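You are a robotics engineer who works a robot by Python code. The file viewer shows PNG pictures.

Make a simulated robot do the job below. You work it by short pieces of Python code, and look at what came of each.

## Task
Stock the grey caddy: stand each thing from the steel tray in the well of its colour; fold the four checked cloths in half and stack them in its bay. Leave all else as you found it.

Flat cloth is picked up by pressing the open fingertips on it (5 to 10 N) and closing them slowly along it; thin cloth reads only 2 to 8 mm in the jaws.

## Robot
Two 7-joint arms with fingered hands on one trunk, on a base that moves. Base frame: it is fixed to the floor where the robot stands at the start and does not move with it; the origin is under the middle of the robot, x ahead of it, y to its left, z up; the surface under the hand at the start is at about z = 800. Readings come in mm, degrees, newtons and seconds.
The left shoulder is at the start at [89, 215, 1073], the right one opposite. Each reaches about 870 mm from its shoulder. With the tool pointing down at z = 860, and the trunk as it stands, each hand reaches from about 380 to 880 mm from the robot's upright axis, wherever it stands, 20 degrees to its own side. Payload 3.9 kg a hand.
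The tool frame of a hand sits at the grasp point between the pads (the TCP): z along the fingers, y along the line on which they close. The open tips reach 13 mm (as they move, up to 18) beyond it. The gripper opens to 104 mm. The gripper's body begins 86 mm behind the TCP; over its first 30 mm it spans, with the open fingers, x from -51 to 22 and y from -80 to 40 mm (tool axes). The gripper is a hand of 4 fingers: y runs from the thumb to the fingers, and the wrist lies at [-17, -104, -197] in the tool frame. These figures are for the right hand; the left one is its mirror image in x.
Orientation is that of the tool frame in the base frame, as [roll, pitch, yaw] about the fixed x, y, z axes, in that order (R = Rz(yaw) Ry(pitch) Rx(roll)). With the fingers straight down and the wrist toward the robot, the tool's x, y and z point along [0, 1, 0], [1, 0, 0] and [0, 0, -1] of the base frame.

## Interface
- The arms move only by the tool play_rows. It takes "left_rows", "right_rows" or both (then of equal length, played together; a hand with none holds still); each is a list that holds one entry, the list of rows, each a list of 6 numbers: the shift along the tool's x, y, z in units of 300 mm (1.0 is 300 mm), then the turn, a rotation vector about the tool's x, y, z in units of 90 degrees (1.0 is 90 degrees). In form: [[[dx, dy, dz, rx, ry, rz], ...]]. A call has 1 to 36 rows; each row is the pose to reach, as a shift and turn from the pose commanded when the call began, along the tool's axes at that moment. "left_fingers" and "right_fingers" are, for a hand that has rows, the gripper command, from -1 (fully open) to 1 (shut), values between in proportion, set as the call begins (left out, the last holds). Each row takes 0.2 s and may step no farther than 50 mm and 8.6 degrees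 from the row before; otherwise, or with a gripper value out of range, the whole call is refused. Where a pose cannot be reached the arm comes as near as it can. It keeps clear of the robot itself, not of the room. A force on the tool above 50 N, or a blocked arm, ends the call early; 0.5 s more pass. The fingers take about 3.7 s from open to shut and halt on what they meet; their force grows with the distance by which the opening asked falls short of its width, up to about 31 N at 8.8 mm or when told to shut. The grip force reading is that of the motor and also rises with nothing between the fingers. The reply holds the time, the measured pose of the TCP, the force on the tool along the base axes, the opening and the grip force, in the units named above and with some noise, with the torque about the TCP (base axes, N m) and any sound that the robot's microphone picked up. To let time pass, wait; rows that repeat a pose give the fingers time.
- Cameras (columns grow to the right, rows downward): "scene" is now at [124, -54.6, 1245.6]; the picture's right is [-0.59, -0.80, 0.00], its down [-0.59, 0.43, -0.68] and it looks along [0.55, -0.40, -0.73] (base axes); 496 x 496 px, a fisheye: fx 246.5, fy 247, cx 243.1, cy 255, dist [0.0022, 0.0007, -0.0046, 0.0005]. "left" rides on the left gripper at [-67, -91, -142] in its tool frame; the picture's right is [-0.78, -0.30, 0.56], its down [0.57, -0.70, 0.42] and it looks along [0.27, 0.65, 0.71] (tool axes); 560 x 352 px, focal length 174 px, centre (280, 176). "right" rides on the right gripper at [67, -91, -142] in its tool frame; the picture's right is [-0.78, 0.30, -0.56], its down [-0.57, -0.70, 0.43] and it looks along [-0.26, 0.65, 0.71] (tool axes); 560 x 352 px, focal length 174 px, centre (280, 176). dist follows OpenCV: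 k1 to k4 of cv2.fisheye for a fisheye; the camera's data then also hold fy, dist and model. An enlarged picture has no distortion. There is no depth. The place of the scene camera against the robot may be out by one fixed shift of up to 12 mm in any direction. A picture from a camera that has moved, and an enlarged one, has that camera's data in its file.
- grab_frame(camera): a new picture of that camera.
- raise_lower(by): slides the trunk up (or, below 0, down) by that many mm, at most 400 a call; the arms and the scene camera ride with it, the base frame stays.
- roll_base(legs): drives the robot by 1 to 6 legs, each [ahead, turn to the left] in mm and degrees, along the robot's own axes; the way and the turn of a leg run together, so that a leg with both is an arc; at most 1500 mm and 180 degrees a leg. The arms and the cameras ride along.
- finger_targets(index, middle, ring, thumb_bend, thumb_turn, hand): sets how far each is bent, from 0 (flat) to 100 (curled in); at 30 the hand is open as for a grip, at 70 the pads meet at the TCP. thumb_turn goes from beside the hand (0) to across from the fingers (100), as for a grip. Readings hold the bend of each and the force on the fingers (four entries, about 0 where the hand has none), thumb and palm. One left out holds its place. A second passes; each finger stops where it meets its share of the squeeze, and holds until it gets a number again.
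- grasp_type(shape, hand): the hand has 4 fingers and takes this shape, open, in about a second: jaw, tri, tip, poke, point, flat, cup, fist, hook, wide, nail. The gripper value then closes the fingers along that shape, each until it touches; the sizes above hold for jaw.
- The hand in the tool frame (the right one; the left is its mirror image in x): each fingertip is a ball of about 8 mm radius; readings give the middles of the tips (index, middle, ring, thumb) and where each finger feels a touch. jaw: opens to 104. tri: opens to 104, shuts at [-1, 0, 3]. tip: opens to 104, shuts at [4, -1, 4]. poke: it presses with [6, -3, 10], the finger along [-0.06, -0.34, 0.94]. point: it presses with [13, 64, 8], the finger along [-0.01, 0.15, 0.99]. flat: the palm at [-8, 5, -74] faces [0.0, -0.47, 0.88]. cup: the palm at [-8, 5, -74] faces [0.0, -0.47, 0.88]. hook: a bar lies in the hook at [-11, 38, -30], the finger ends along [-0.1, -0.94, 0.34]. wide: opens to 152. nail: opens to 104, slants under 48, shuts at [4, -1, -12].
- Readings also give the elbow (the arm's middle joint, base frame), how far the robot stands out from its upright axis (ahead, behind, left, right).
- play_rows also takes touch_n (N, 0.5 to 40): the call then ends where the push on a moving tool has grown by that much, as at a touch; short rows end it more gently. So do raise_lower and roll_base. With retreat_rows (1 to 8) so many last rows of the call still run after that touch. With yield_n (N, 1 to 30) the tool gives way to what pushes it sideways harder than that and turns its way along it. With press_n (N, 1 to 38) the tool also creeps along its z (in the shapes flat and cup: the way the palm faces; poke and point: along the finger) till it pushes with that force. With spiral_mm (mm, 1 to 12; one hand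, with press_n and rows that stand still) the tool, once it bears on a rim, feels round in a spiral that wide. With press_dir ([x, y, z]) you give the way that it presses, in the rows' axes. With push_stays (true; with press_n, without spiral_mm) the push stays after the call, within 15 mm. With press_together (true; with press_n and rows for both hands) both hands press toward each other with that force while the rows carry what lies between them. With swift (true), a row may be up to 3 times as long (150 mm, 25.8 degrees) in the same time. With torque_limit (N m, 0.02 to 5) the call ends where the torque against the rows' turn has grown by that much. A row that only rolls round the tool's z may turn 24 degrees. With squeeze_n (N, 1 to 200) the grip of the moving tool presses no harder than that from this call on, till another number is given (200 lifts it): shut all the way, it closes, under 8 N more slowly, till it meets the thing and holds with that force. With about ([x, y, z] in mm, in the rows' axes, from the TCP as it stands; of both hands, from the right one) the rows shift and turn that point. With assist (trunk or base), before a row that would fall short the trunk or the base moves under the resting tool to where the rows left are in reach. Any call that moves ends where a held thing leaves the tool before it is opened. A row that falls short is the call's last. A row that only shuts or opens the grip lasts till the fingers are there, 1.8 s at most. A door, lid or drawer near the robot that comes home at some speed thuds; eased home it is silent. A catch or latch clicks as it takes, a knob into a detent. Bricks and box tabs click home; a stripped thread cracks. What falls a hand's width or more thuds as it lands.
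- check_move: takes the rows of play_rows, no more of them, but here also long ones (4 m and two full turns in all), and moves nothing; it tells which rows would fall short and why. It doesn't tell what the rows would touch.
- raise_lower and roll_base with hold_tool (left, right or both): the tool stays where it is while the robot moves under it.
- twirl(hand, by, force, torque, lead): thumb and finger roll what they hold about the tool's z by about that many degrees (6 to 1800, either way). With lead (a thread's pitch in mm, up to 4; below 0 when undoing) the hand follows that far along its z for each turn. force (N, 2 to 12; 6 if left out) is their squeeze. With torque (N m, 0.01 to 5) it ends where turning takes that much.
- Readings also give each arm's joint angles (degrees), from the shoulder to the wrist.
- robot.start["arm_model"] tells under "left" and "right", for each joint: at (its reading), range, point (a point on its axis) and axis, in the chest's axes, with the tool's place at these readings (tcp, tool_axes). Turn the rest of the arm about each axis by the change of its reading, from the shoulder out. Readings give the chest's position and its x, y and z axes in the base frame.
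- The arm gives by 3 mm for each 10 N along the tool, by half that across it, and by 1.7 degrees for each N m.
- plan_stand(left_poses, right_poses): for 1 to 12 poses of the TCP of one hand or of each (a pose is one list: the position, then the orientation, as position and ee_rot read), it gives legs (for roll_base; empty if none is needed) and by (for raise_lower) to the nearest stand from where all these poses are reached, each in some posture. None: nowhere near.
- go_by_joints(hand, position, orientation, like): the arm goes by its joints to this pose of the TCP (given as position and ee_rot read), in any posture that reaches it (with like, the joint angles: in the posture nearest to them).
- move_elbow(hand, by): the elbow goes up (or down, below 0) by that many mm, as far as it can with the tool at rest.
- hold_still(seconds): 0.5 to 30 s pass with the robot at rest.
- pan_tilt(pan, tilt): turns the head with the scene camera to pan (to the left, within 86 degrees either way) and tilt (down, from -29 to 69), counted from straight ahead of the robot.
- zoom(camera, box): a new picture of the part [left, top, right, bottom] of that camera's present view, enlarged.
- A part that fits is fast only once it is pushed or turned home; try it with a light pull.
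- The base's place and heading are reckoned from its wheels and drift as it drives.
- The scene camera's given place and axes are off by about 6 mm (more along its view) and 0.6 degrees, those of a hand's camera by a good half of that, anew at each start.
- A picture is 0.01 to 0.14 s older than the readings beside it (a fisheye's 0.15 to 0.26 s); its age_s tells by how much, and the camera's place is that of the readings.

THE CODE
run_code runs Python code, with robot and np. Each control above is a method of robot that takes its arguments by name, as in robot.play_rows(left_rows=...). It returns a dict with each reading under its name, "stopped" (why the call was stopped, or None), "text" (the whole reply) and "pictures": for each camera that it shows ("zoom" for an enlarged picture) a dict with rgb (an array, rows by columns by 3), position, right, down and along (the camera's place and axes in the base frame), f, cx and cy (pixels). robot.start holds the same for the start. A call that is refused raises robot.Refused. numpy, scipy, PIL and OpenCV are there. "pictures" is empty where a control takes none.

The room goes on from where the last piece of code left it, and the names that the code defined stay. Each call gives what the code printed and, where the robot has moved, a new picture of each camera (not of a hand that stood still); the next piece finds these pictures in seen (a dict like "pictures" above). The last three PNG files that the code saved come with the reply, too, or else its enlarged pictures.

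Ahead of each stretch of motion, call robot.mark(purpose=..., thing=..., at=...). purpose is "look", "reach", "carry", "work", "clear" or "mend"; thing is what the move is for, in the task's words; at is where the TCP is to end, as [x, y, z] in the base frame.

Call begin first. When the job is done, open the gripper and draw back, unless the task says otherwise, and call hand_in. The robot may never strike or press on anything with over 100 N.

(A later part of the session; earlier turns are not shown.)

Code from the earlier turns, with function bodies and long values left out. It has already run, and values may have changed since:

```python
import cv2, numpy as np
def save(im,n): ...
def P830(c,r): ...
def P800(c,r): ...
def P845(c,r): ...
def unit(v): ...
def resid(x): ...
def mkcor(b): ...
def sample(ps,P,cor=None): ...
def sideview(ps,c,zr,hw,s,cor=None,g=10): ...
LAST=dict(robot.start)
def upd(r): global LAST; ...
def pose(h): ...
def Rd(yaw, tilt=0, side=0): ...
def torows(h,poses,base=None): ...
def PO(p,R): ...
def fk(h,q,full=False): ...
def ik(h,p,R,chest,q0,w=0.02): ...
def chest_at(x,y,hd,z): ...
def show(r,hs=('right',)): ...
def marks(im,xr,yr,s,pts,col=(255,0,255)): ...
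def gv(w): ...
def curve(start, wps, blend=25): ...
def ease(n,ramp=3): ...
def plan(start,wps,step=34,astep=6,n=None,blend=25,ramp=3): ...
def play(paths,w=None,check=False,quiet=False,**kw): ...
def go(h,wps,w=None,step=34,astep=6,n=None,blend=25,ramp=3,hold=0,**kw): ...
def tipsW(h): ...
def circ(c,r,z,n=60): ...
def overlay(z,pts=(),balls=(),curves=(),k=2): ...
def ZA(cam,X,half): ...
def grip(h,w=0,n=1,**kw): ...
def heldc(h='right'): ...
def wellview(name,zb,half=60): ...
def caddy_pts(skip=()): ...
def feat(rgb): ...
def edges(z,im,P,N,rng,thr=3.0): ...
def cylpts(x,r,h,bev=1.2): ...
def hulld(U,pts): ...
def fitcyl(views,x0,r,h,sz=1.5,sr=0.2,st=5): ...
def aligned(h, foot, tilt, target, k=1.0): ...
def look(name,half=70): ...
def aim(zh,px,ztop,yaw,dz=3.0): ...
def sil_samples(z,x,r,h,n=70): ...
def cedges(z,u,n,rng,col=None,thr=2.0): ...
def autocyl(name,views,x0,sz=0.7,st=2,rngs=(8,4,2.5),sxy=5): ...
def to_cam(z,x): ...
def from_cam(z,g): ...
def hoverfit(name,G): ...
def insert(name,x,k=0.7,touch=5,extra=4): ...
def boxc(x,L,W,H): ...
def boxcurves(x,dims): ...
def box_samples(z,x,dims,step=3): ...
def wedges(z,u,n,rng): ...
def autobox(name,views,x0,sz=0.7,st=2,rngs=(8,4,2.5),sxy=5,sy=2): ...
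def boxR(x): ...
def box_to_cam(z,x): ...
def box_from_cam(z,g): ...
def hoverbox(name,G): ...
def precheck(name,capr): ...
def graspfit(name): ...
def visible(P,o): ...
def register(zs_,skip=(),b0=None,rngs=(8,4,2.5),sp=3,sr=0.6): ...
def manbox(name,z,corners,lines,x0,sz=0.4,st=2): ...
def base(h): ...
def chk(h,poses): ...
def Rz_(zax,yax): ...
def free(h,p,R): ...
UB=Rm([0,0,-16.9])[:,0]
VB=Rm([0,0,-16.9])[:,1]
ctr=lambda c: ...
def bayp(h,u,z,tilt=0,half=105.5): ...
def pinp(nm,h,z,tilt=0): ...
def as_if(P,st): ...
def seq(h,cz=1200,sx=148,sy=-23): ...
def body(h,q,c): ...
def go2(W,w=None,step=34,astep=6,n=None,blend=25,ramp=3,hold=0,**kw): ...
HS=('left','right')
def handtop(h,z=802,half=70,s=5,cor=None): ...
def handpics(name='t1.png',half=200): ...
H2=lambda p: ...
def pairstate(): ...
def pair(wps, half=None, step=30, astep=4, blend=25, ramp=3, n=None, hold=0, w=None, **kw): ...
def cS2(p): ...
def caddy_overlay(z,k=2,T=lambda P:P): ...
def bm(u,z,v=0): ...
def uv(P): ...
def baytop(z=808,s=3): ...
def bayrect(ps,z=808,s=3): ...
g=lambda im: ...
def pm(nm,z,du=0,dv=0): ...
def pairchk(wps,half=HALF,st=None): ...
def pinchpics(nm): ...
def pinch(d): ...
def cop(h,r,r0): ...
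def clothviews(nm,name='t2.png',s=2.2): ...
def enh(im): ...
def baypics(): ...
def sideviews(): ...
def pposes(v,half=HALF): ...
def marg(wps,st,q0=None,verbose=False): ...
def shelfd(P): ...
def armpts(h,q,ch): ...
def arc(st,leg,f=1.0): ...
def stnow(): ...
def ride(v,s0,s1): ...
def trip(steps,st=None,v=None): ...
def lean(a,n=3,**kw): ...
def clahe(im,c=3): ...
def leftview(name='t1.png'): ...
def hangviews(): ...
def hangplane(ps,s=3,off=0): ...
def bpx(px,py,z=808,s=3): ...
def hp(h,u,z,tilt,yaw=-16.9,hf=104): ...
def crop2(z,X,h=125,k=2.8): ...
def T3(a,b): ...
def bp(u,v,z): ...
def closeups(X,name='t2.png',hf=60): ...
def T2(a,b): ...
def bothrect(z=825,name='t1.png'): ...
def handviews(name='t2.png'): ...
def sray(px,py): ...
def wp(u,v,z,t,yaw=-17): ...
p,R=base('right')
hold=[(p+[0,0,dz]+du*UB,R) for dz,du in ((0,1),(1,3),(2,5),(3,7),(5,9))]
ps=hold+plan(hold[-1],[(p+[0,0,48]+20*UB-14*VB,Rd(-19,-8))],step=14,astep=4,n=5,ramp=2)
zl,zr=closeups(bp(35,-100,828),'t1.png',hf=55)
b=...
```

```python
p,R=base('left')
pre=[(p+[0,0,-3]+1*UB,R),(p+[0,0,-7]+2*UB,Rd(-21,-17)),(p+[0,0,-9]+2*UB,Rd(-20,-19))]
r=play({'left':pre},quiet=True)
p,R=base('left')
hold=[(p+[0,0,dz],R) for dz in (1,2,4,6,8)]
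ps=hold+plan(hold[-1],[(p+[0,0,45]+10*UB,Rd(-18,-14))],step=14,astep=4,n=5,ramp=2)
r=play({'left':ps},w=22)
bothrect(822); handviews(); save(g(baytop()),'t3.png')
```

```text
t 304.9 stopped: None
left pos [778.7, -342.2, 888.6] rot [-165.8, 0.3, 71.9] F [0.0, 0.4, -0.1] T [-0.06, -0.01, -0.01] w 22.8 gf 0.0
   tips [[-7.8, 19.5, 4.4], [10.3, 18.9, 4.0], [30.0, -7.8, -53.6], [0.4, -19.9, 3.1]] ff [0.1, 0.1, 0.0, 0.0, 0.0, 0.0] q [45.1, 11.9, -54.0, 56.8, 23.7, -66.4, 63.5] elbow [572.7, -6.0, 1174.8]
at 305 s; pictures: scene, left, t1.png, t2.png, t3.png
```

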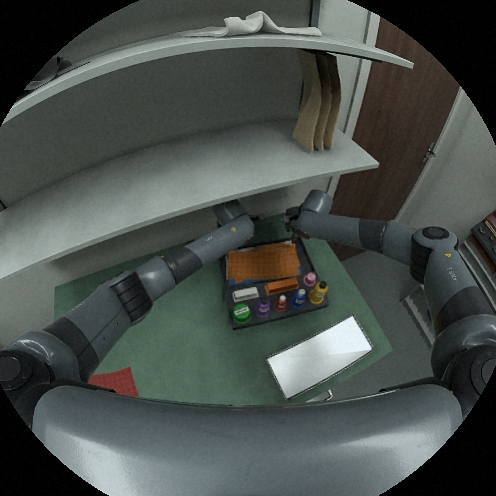

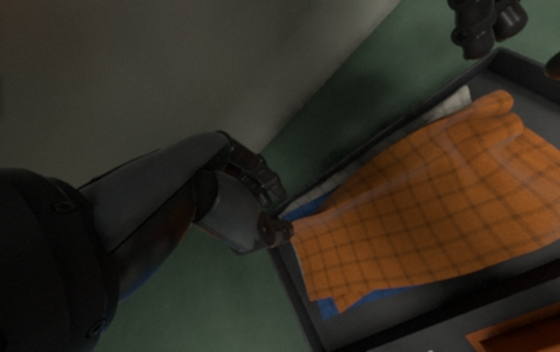

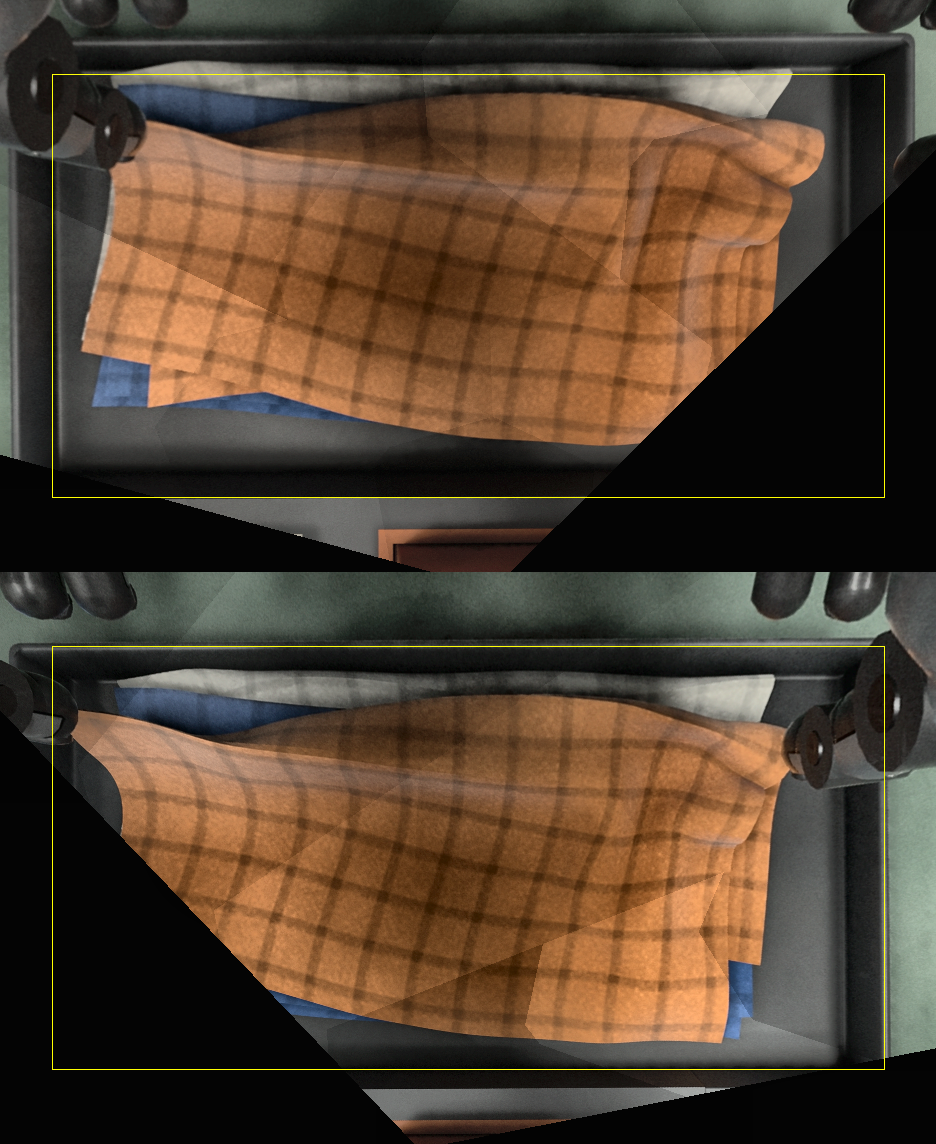

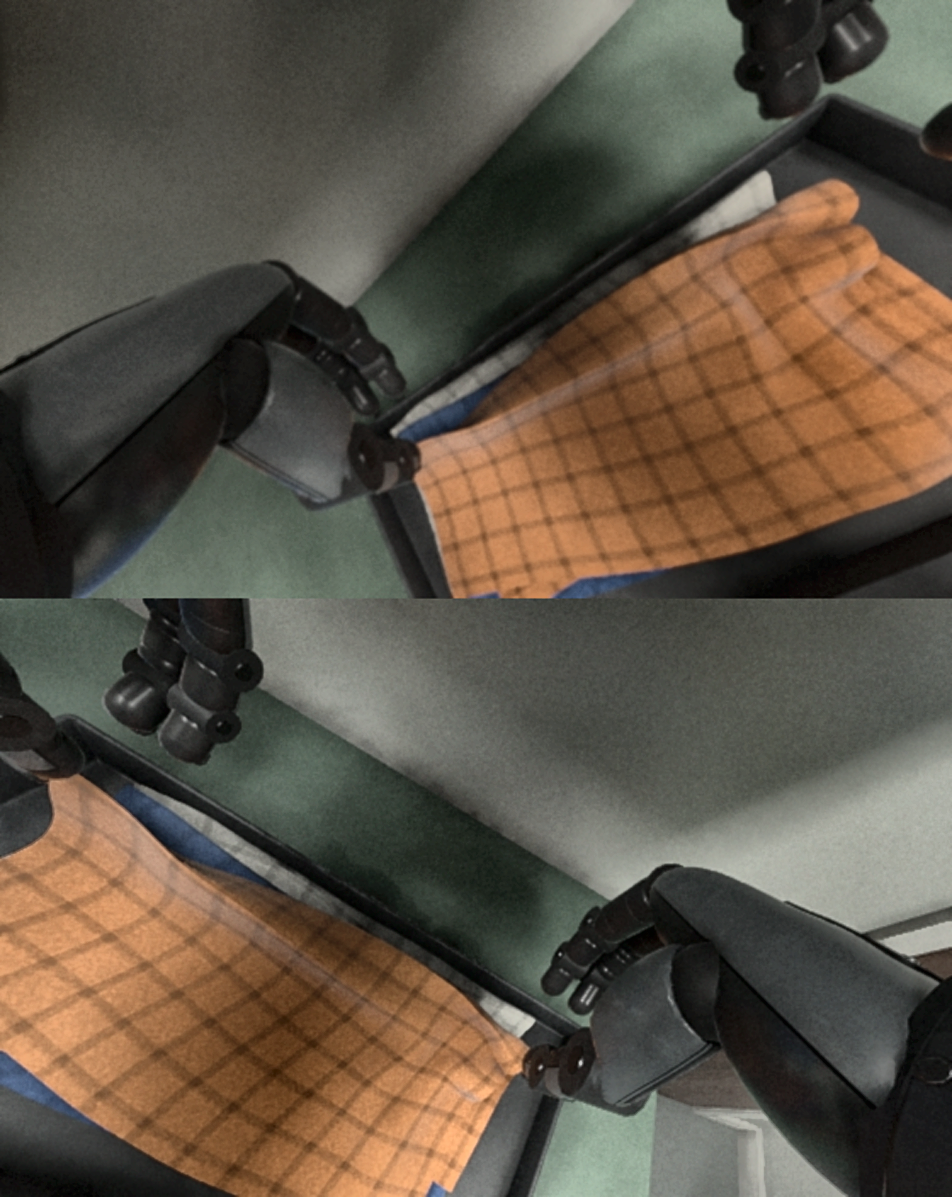

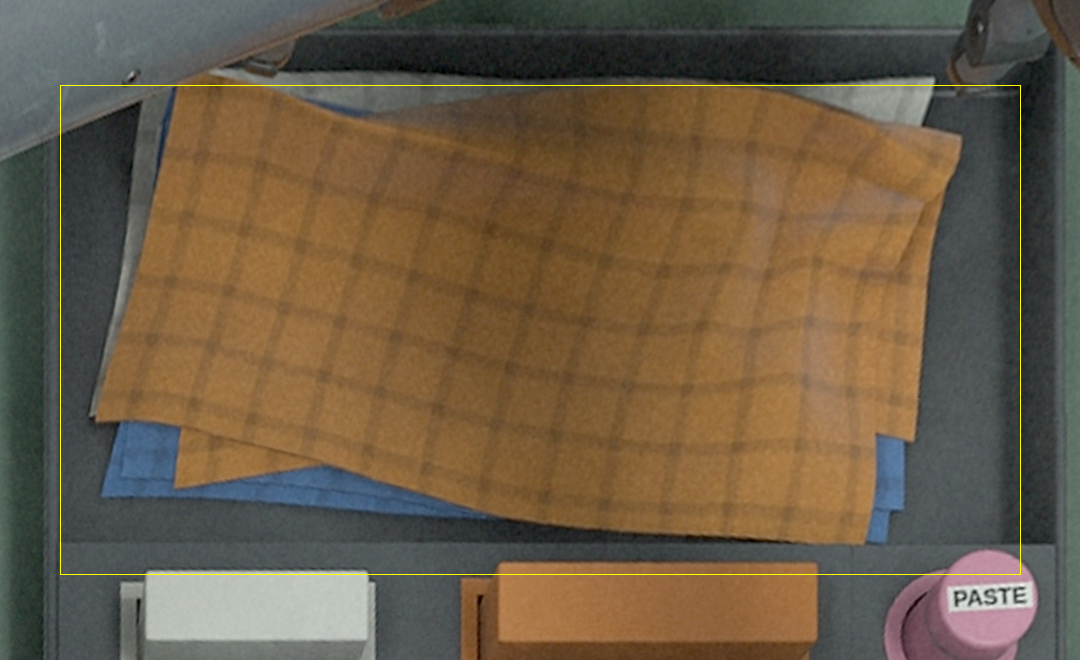

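```python
zl,zr=closeups(bp(40,90,840),'t1.png',hf=65)
print([uv(np.array(p['position'])) for p in (zl,zr)])
```

```text
[array([  10.1,   38.4, 1049.2]), array([ -17.8,  -31.5, 1047.9])]
at 305 s; pictures: t1.png
```

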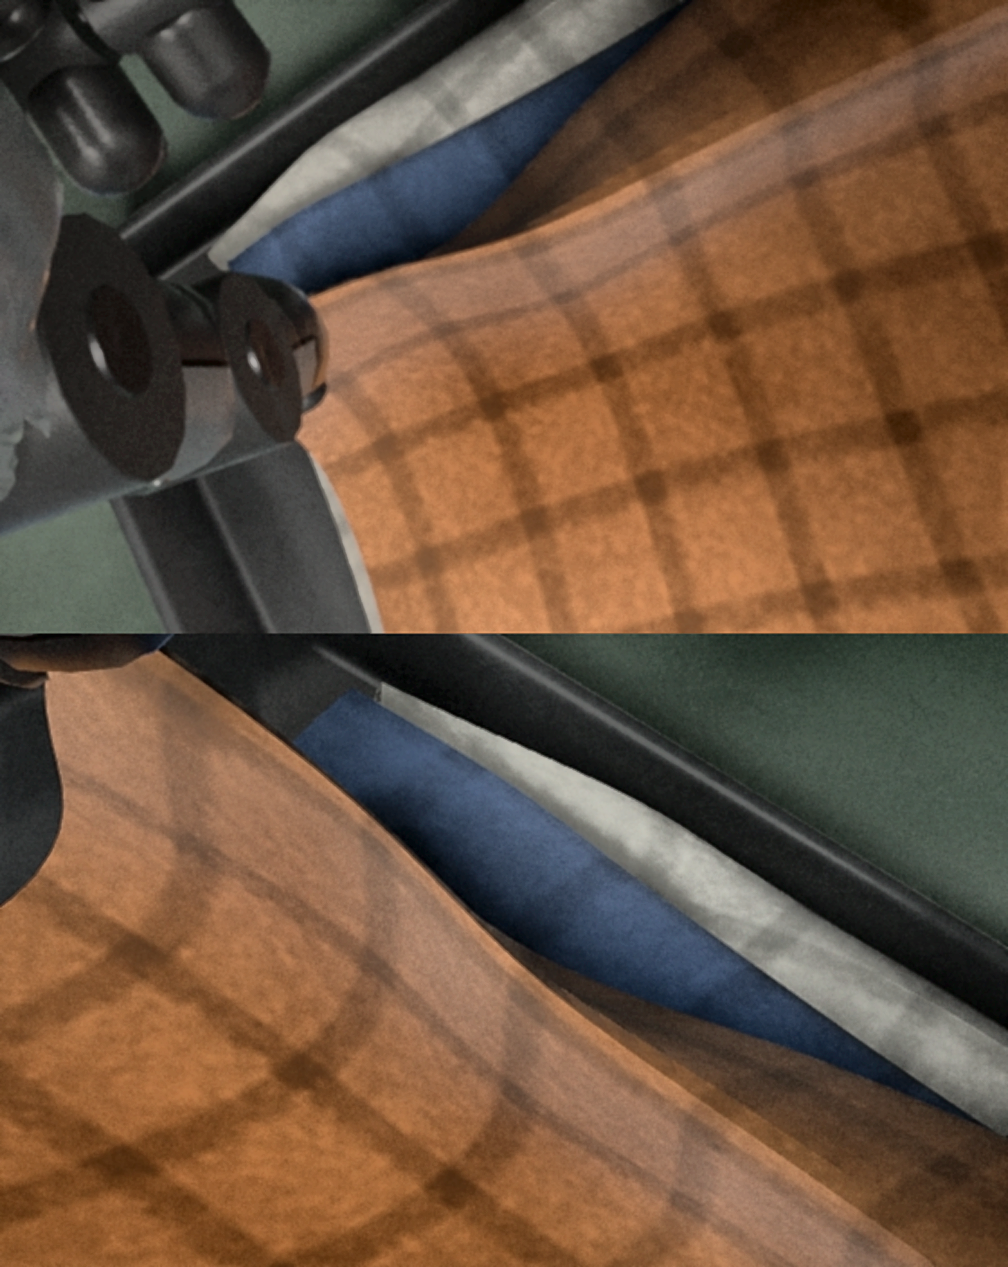

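```python
for nm,a,b in [('10 v1',(388,448),(138,952)),('10 v2',(492,405),(297,1072)),('10 v3',(605,367),(448,1187)),('11 v2',(537,525),(125,1165)),('9 v1',(337,380),(195,850)),('9 v2',(447,332),(372,968)),('9 v3',(567,298),(510,1092)),('9 v4',(685,238),(680,1205)),('crest v2',(398,268),(388,835)),('crest v3',(525,232),(532,975)),('crest v4',(648,180),(697,1100))]:
    print(nm,T2(a,b))
```

```text
10 v1 (array([ 31.6, 129.3, 809.9]), 5.3)
10 v2 (array([ 28.2, 108.7, 810. ]), 5.8)
10 v3 (array([ 24.2,  88.5, 809.5]), 5.7)
11 v2 (array([  9.7, 114.4, 803.4]), 4.8)
9 v1 (array([ 43.1, 126.5, 823.7]), 5.9)
9 v2 (array([ 40.1, 104.6, 825.6]), 5.6)
9 v3 (array([ 34.5,  84.2, 826.6]), 5.5)
9 v4 (array([ 33. ,  63.8, 823.5]), 5.7)
crest v2 (array([ 47.3,  98.3, 852.6]), 5.6)
crest v3 (array([ 41.7,  79.1, 852.1]), 5.6)
crest v4 (array([ 39.4,  60.8, 848. ]), 5.5)
at 305 s; pictures: none, as the robot has not moved
```

```python
def tipwp(h,u,v,z,t,yaw=-17,bl=6):
    R=Rd(yaw,t); T=np.array(LAST[h+'_fingertips']); off=R@((T[0]+T[1])/2)
    return (bp(u,v,z)-off,R,bl)
def tipuv(h): T=tipsW(h); return uv((T[0]+T[1])/2)
robot.mark(purpose='mend',thing='orange checked cloth',at=list(map(float,bp(40,0,834))))
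W={'left':[tipwp('left',32,100,884,-17,bl=12),tipwp('left',24,100,856,-18)],'right':[tipwp('right',22,-76,882,-10,bl=12),tipwp('right',13,-72,866,-10)]}
ps={h:plan(base(h),W[h],16,4,7,8,2) for h in HS}
W2={'left':[tipwp('left',48,97,851,-18),tipwp('left',61,94,837,-18),tipwp('left',59,92,828,-18)],'right':[tipwp('right',25,-76,855,-10),tipwp('right',44,-84,841,-10),tipwp('right',54,-90,825,-10)]}
for h in HS: ps[h]+=plan(ps[h][-1],W2[h],8,4,10,6,2)
play(ps,check=True)
r=play(ps)
print(tipuv('left'),tipuv('right'))
bothrect(822); handviews(); save(g(baytop()),'t3.png')
```

```text
every row is in reach
left fingertips at the last pose, as now bent (base frame): [[768.0, -362.0, 829.0], [773.0, -343.0, 829.0], [772.0, -323.0, 892.0], [735.0, -343.0, 842.0]]
right fingertips at the last pose, as now bent (base frame): [[715.0, -516.0, 826.0], [709.0, -535.0, 826.0], [686.0, -548.0, 888.0], [670.0, -512.0, 835.0]]
t 308.8 stopped: None
left pos [753.6, -348.5, 838.5] rot [-161.9, 0.0, 73.1] F [0.2, 0.0, 0.2] T [-0.02, 0.01, 0.0] w 22.8 gf 0.0
   tips [[-7.8, 19.5, 4.4], [10.3, 18.9, 4.0], [30.0, -7.8, -53.6], [0.4, -19.9, 3.1]] ff [0.0, 0.0, 0.0, 0.1, 0.0, 0.1] q [46.4, 4.2, -55.5, 42.5, 25.7, -60.7, 63.2] elbow [551.1, -38.9, 1174.0]
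right pos [693.0, -518.9, 833.3] rot [-170.0, 0.1, 73.0] F [-0.5, -0.9, 0.2] T [0.13, -0.07, 0.06] w 26.8 gf 0.1
   tips [[9.2, 21.0, 3.9], [-10.7, 21.9, 4.7], [-30.3, -7.3, -54.5], [0.1, -22.7, 3.1]] ff [0.1, 0.0, 0.0, 0.0, 0.1, 0.1] q [57.4, 31.8, -93.4, 57.5, 56.7, -30.3, 47.9] elbow [328.9, -486.1, 1238.1]
[ 59.1  92.4 828.5] [ 54.  -90.3 825.3]
at 309 s; pictures: scene, right, left, t1.png, t2.png, t3.png
```

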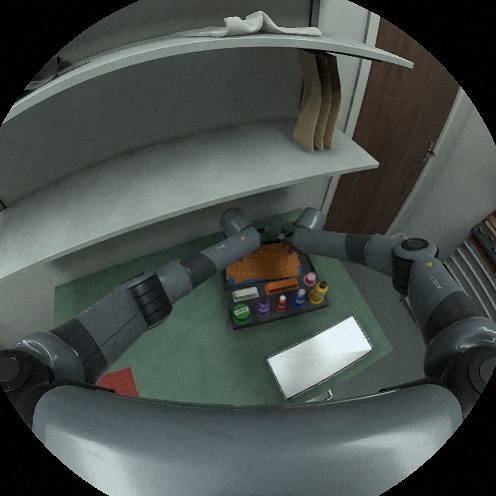

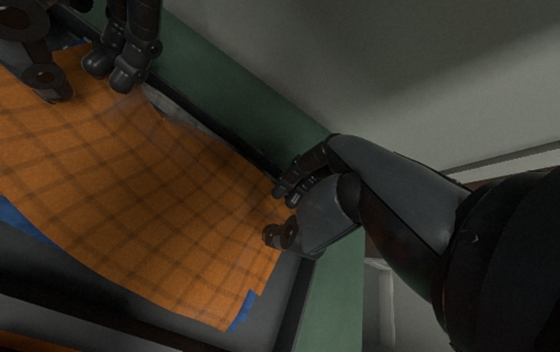

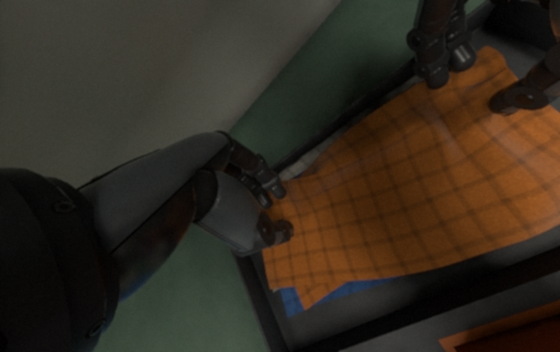

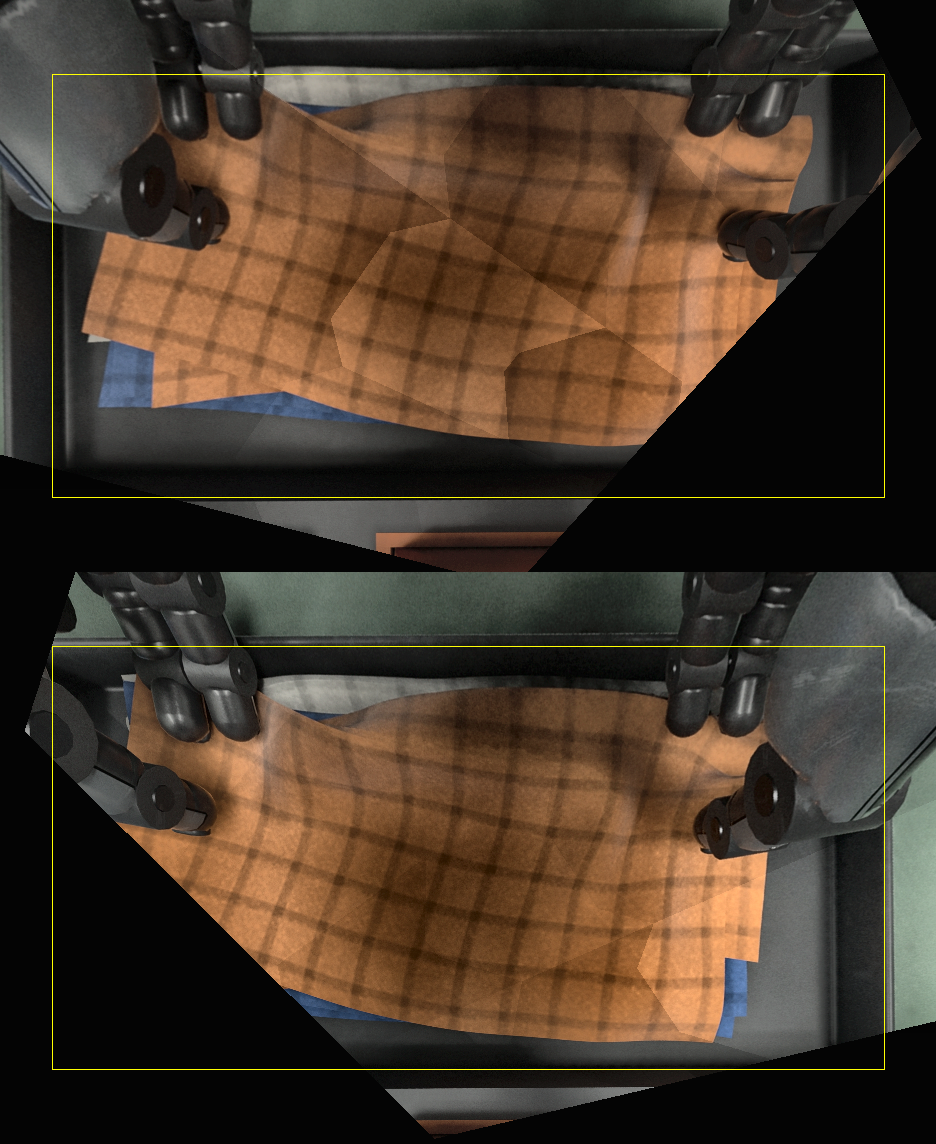

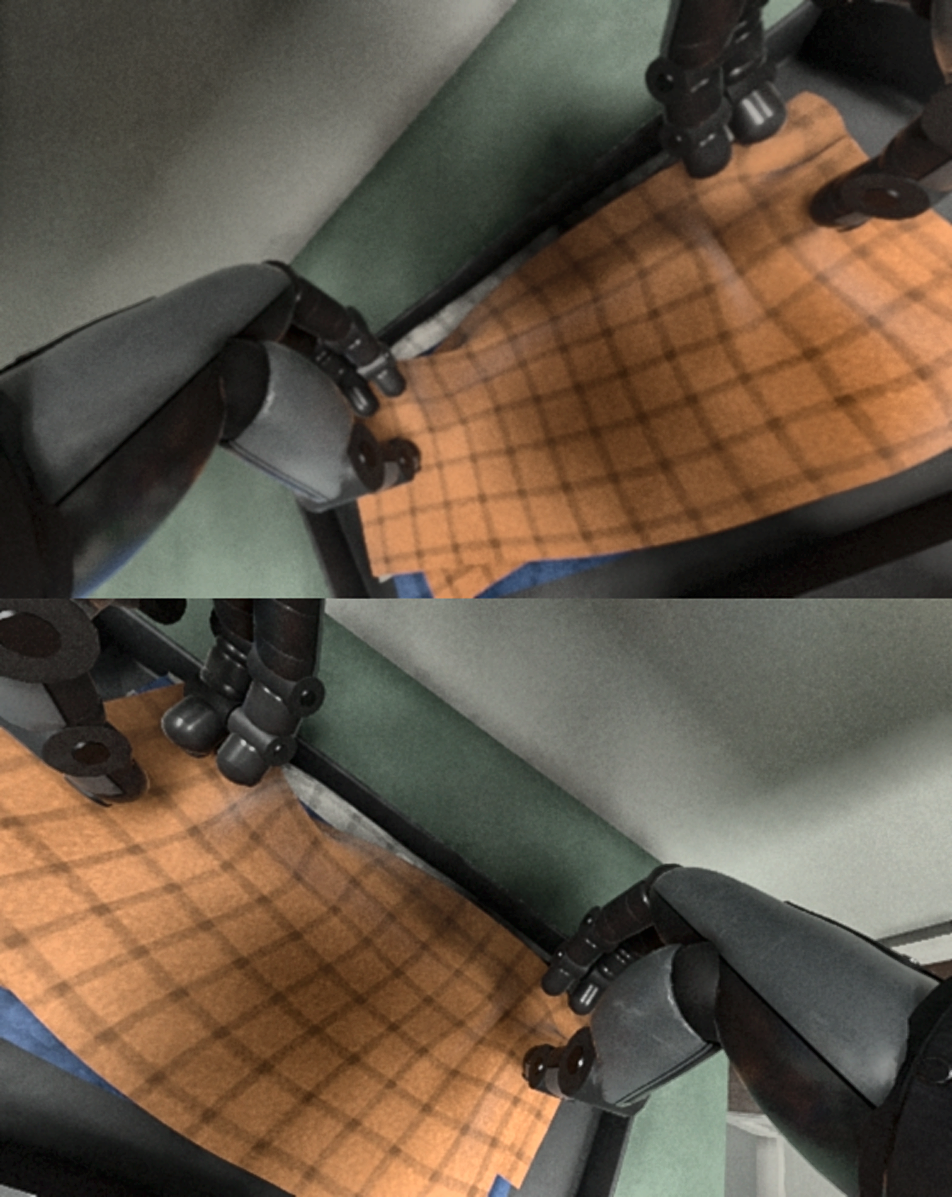

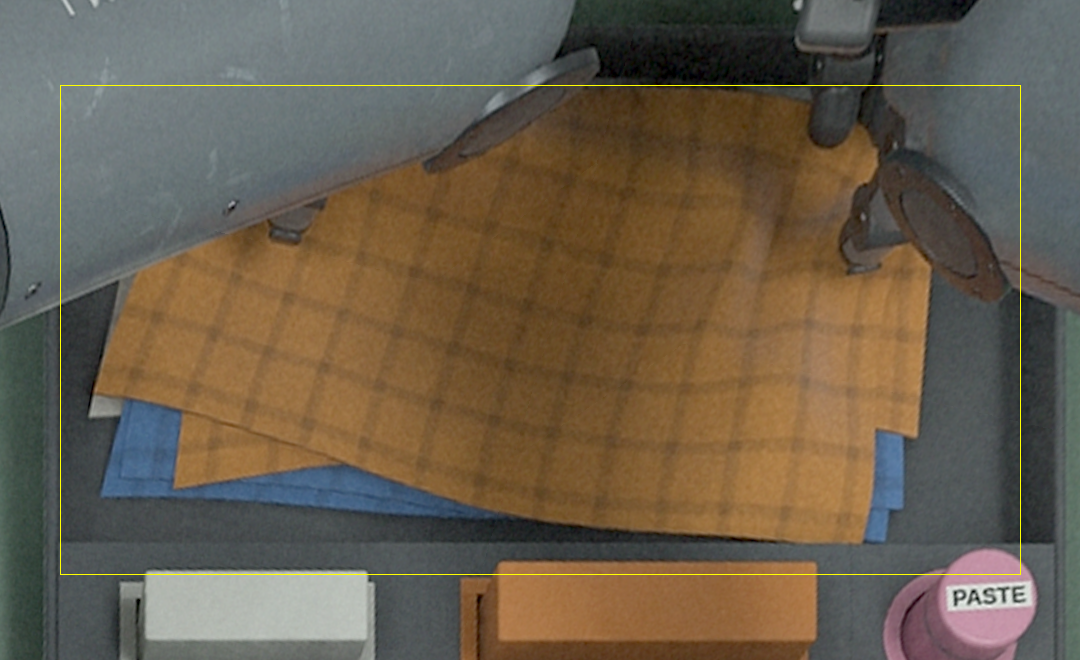

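```python
def idxwp(h,u,v,z,t,yaw=-17,bl=6):
    R=Rd(yaw,t); off=R@np.array(LAST[h+'_fingertips'][0]); return (bp(u,v,z)-off,R,bl)
robot.mark(purpose='mend',thing='orange checked cloth',at=list(map(float,bp(-35,-128,828))))
r=go('right',[idxwp('right',50,-84,846,-11,bl=10),idxwp('right',-8,-106,846,-14,bl=12),idxwp('right',-14,-108,827,-15)],step=16,astep=4,quiet=True)
print([uv(t) for t in tipsW('right')])
zl,zr=closeups(bp(-14,-108,820),'t1.png',hf=55)
bothrect(816,'t2.png')
```

```text
[array([ -14.4, -108.8,  827.9]), array([ -13.8, -128.7,  827.1]), array([ -26.5, -147.8,  892. ]), array([ -56.4, -117.7,  840.3])]
at 311 s; pictures: scene, right, t1.png, t2.png
```

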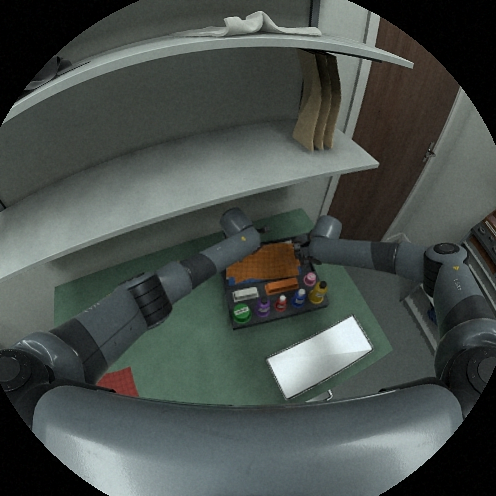

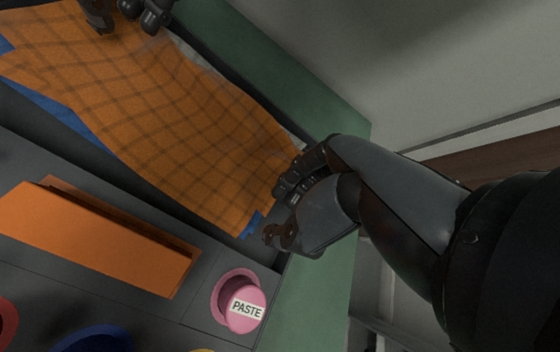

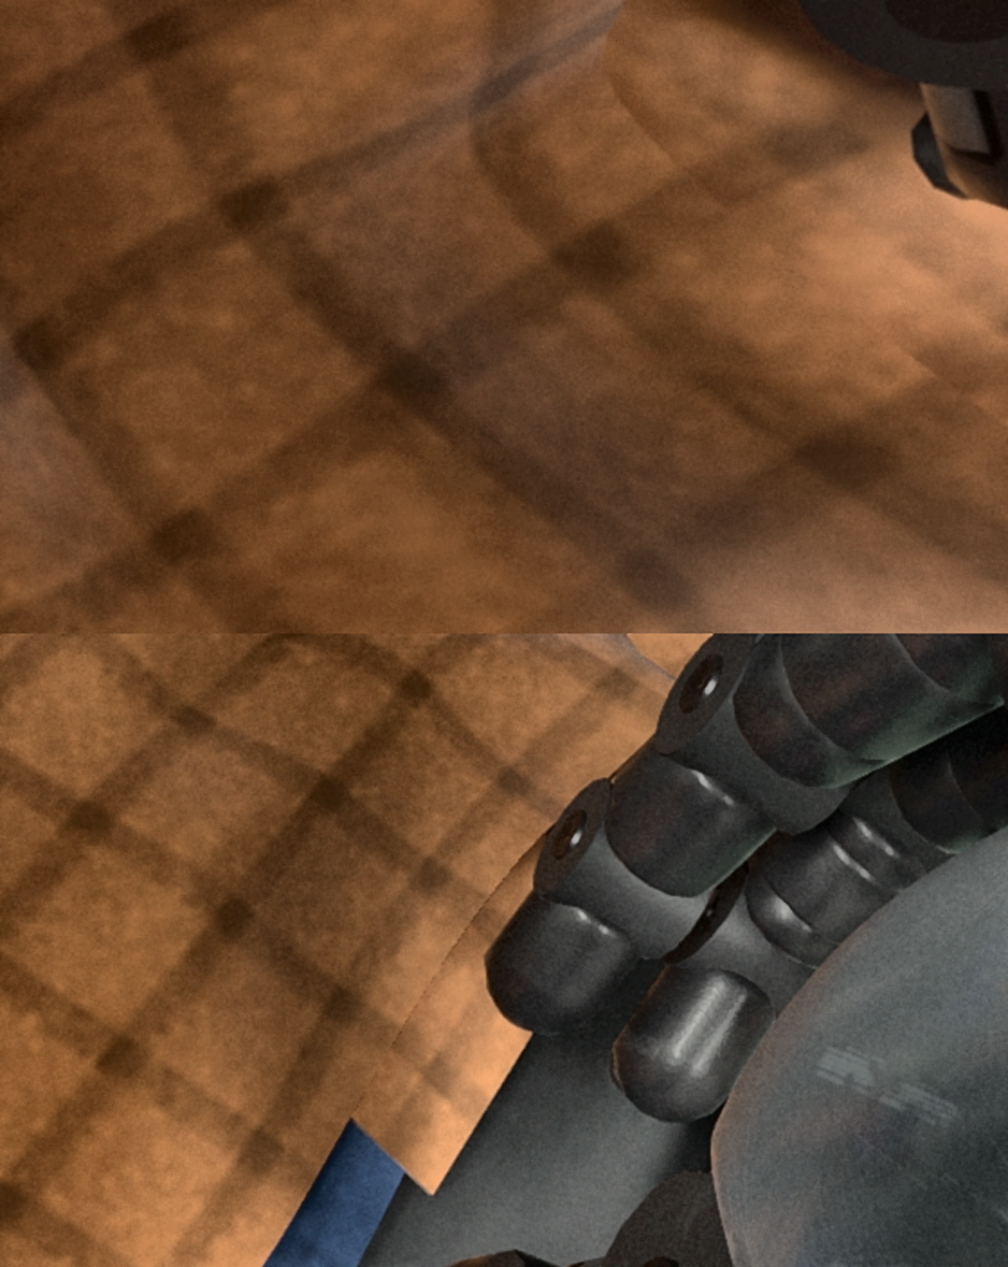

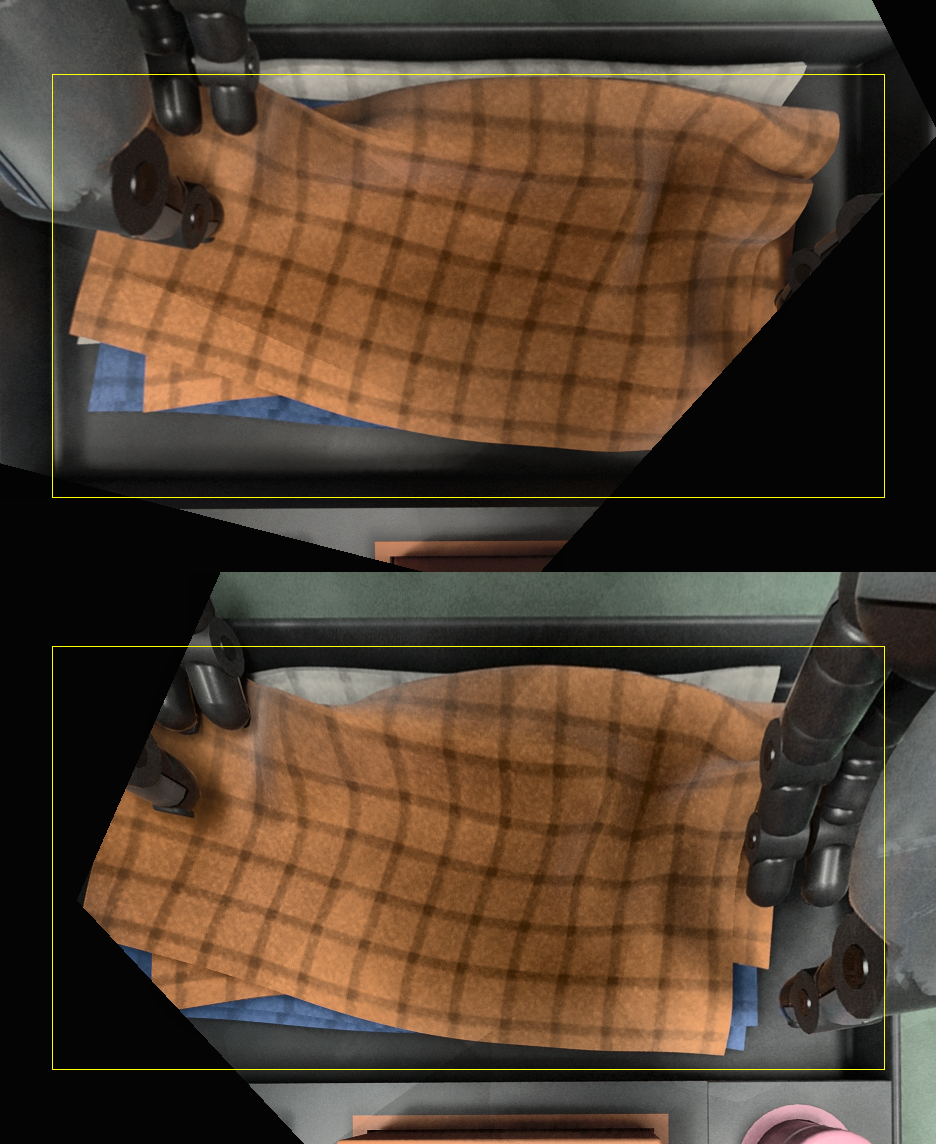

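```python
p,R=base('right')
r=go('right',[(p+[0,0,-11.5],R,1),(p+[0,0,-12]-15*VB-3*UB,R)],n=7,touch_n=4)
print([uv(t) for t in tipsW('right')])
bothrect(816,'t2.png'); save(g(baytop()),'t3.png')
```

```text
t 312.9 stopped: None
right pos [613.3, -540.3, 824.5] rot [-164.7, 0.4, 72.9] F [-0.3, -0.7, -0.5] T [0.11, -0.05, 0.04] w 26.8 gf 0.1
   tips [[9.2, 21.0, 3.9], [-10.7, 21.9, 4.7], [-30.3, -7.3, -54.5], [0.1, -22.7, 3.1]] ff [0.1, 0.0, 0.0, 0.0, 0.0, 0.0] q [54.7, 44.2, -94.4, 71.9, 55.6, -32.5, 48.8] elbow [281.0, -525.8, 1253.0]
[array([ -17.1, -124.1,  815.1]), array([ -16.5, -144. ,  814.3]), array([ -29.1, -163.1,  879.2]), array([ -59.1, -132.9,  827.5])]
at 313 s; pictures: scene, right, t2.png, t3.png
```

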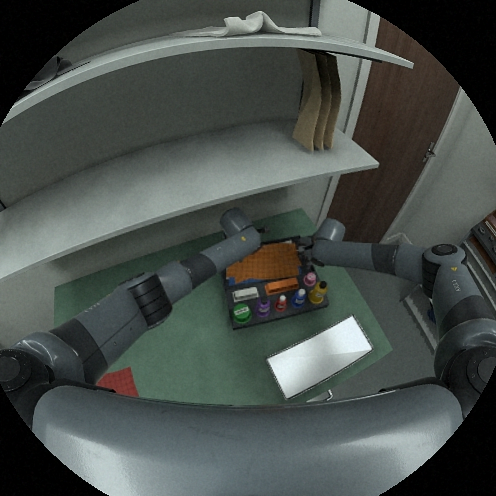

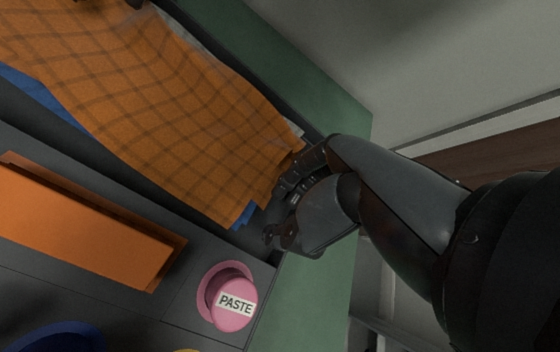

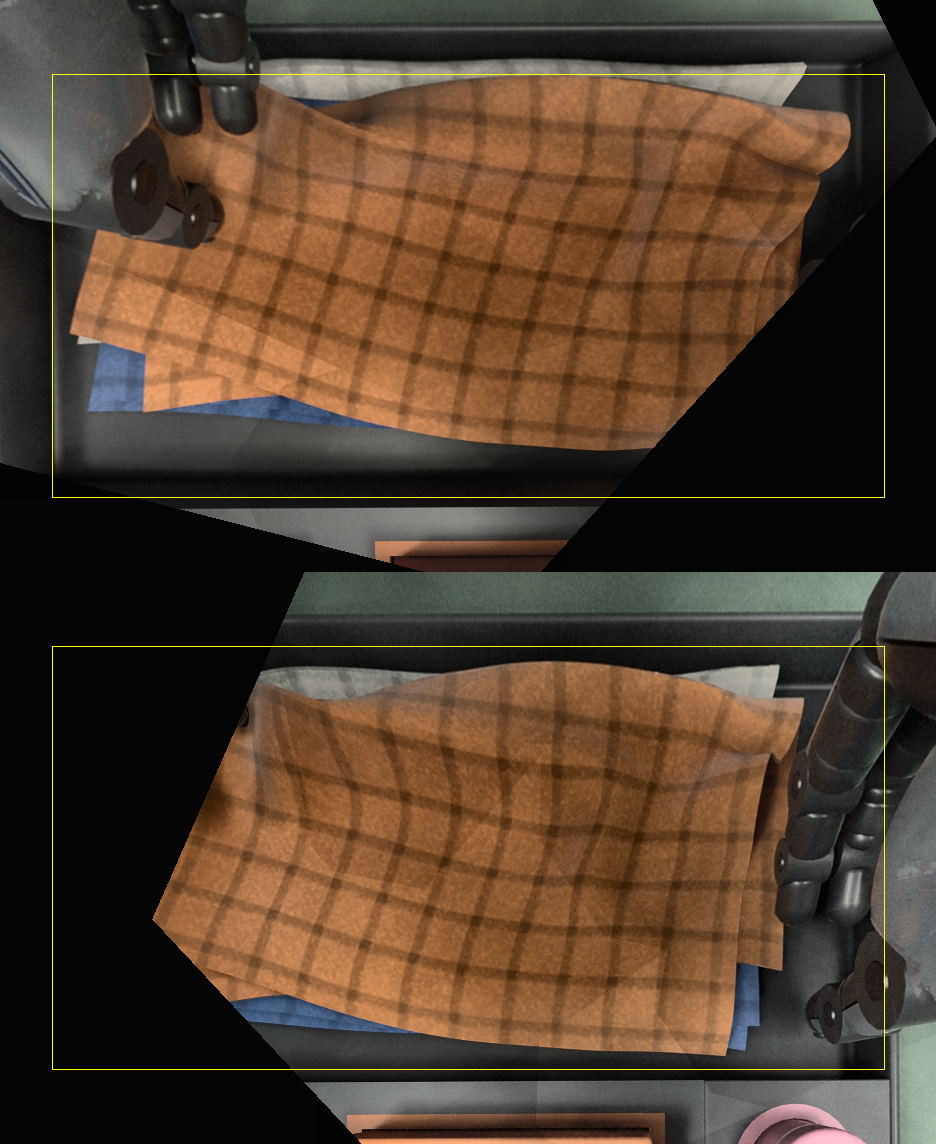

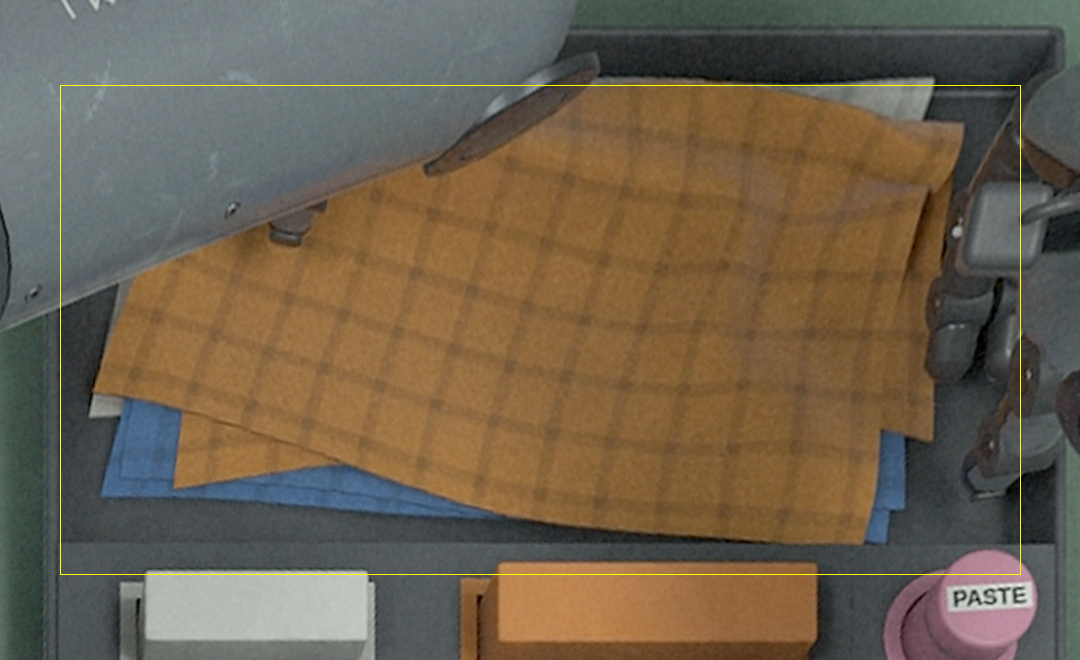

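```python
robot.mark(purpose='mend',thing='orange checked cloth',at=list(map(float,bp(28,-6,831))))
r=go('right',[tipwp('right',-12,-130,846,-13,bl=12),tipwp('right',21,-94,850,-10,yaw=-22,bl=10),tipwp('right',23,-93,830,-10,yaw=-22)],step=16,astep=4,quiet=True)
W={'left':[tipwp('left',58,92,824,-16,bl=1),tipwp('left',39,89,823,-12,yaw=-8)],'right':[tipwp('right',24,-93,820,-10,yaw=-22,bl=1),tipwp('right',49,-104,820.5,-10,yaw=-13)]}
ps={h:plan(base(h),W[h][:1],6,4,2,1,1) for h in HS}
for h in HS: ps[h]+=plan(ps[h][-1],W[h][1:],6,4,6,1,2)
r=play(ps,touch_n=5)
print(tipuv('left'),tipuv('right'))
bothrect(818,'t2.png'); save(g(baytop()),'t3.png')
```

```text
t 317.2 stopped: None
left pos [732.8, -347.7, 831.6] rot [-168.0, 0.3, 82.1] F [0.5, 0.3, -0.1] T [-0.05, 0.05, -0.02] w 22.8 gf 0.1
   tips [[-7.8, 19.5, 4.4], [10.3, 18.9, 4.0], [30.0, -7.8, -53.6], [0.4, -19.9, 3.1]] ff [0.0, 0.0, 0.0, 0.0, 0.1, 0.0] q [40.1, 5.0, -57.3, 50.8, 12.6, -64.7, 80.5] elbow [536.9, -19.0, 1151.0]
right pos [684.7, -532.0, 828.5] rot [-170.1, -0.2, 77.0] F [-0.4, -0.7, -0.1] T [0.11, -0.05, 0.04] w 26.4 gf 0.1
   tips [[9.2, 21.0, 3.9], [-11.0, 21.0, 4.3], [-30.3, -7.3, -54.5], [0.1, -22.7, 3.1]] ff [0.1, 0.1, 0.0, 0.0, 0.0, 0.0] q [57.6, 32.9, -94.2, 56.5, 62.8, -27.1, 38.9] elbow [326.1, -490.0, 1240.1]
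[ 39.5  89.9 823.5] [  49.5 -103.9  820.8]
at 317 s; pictures: scene, right, left, t2.png, t3.png
```

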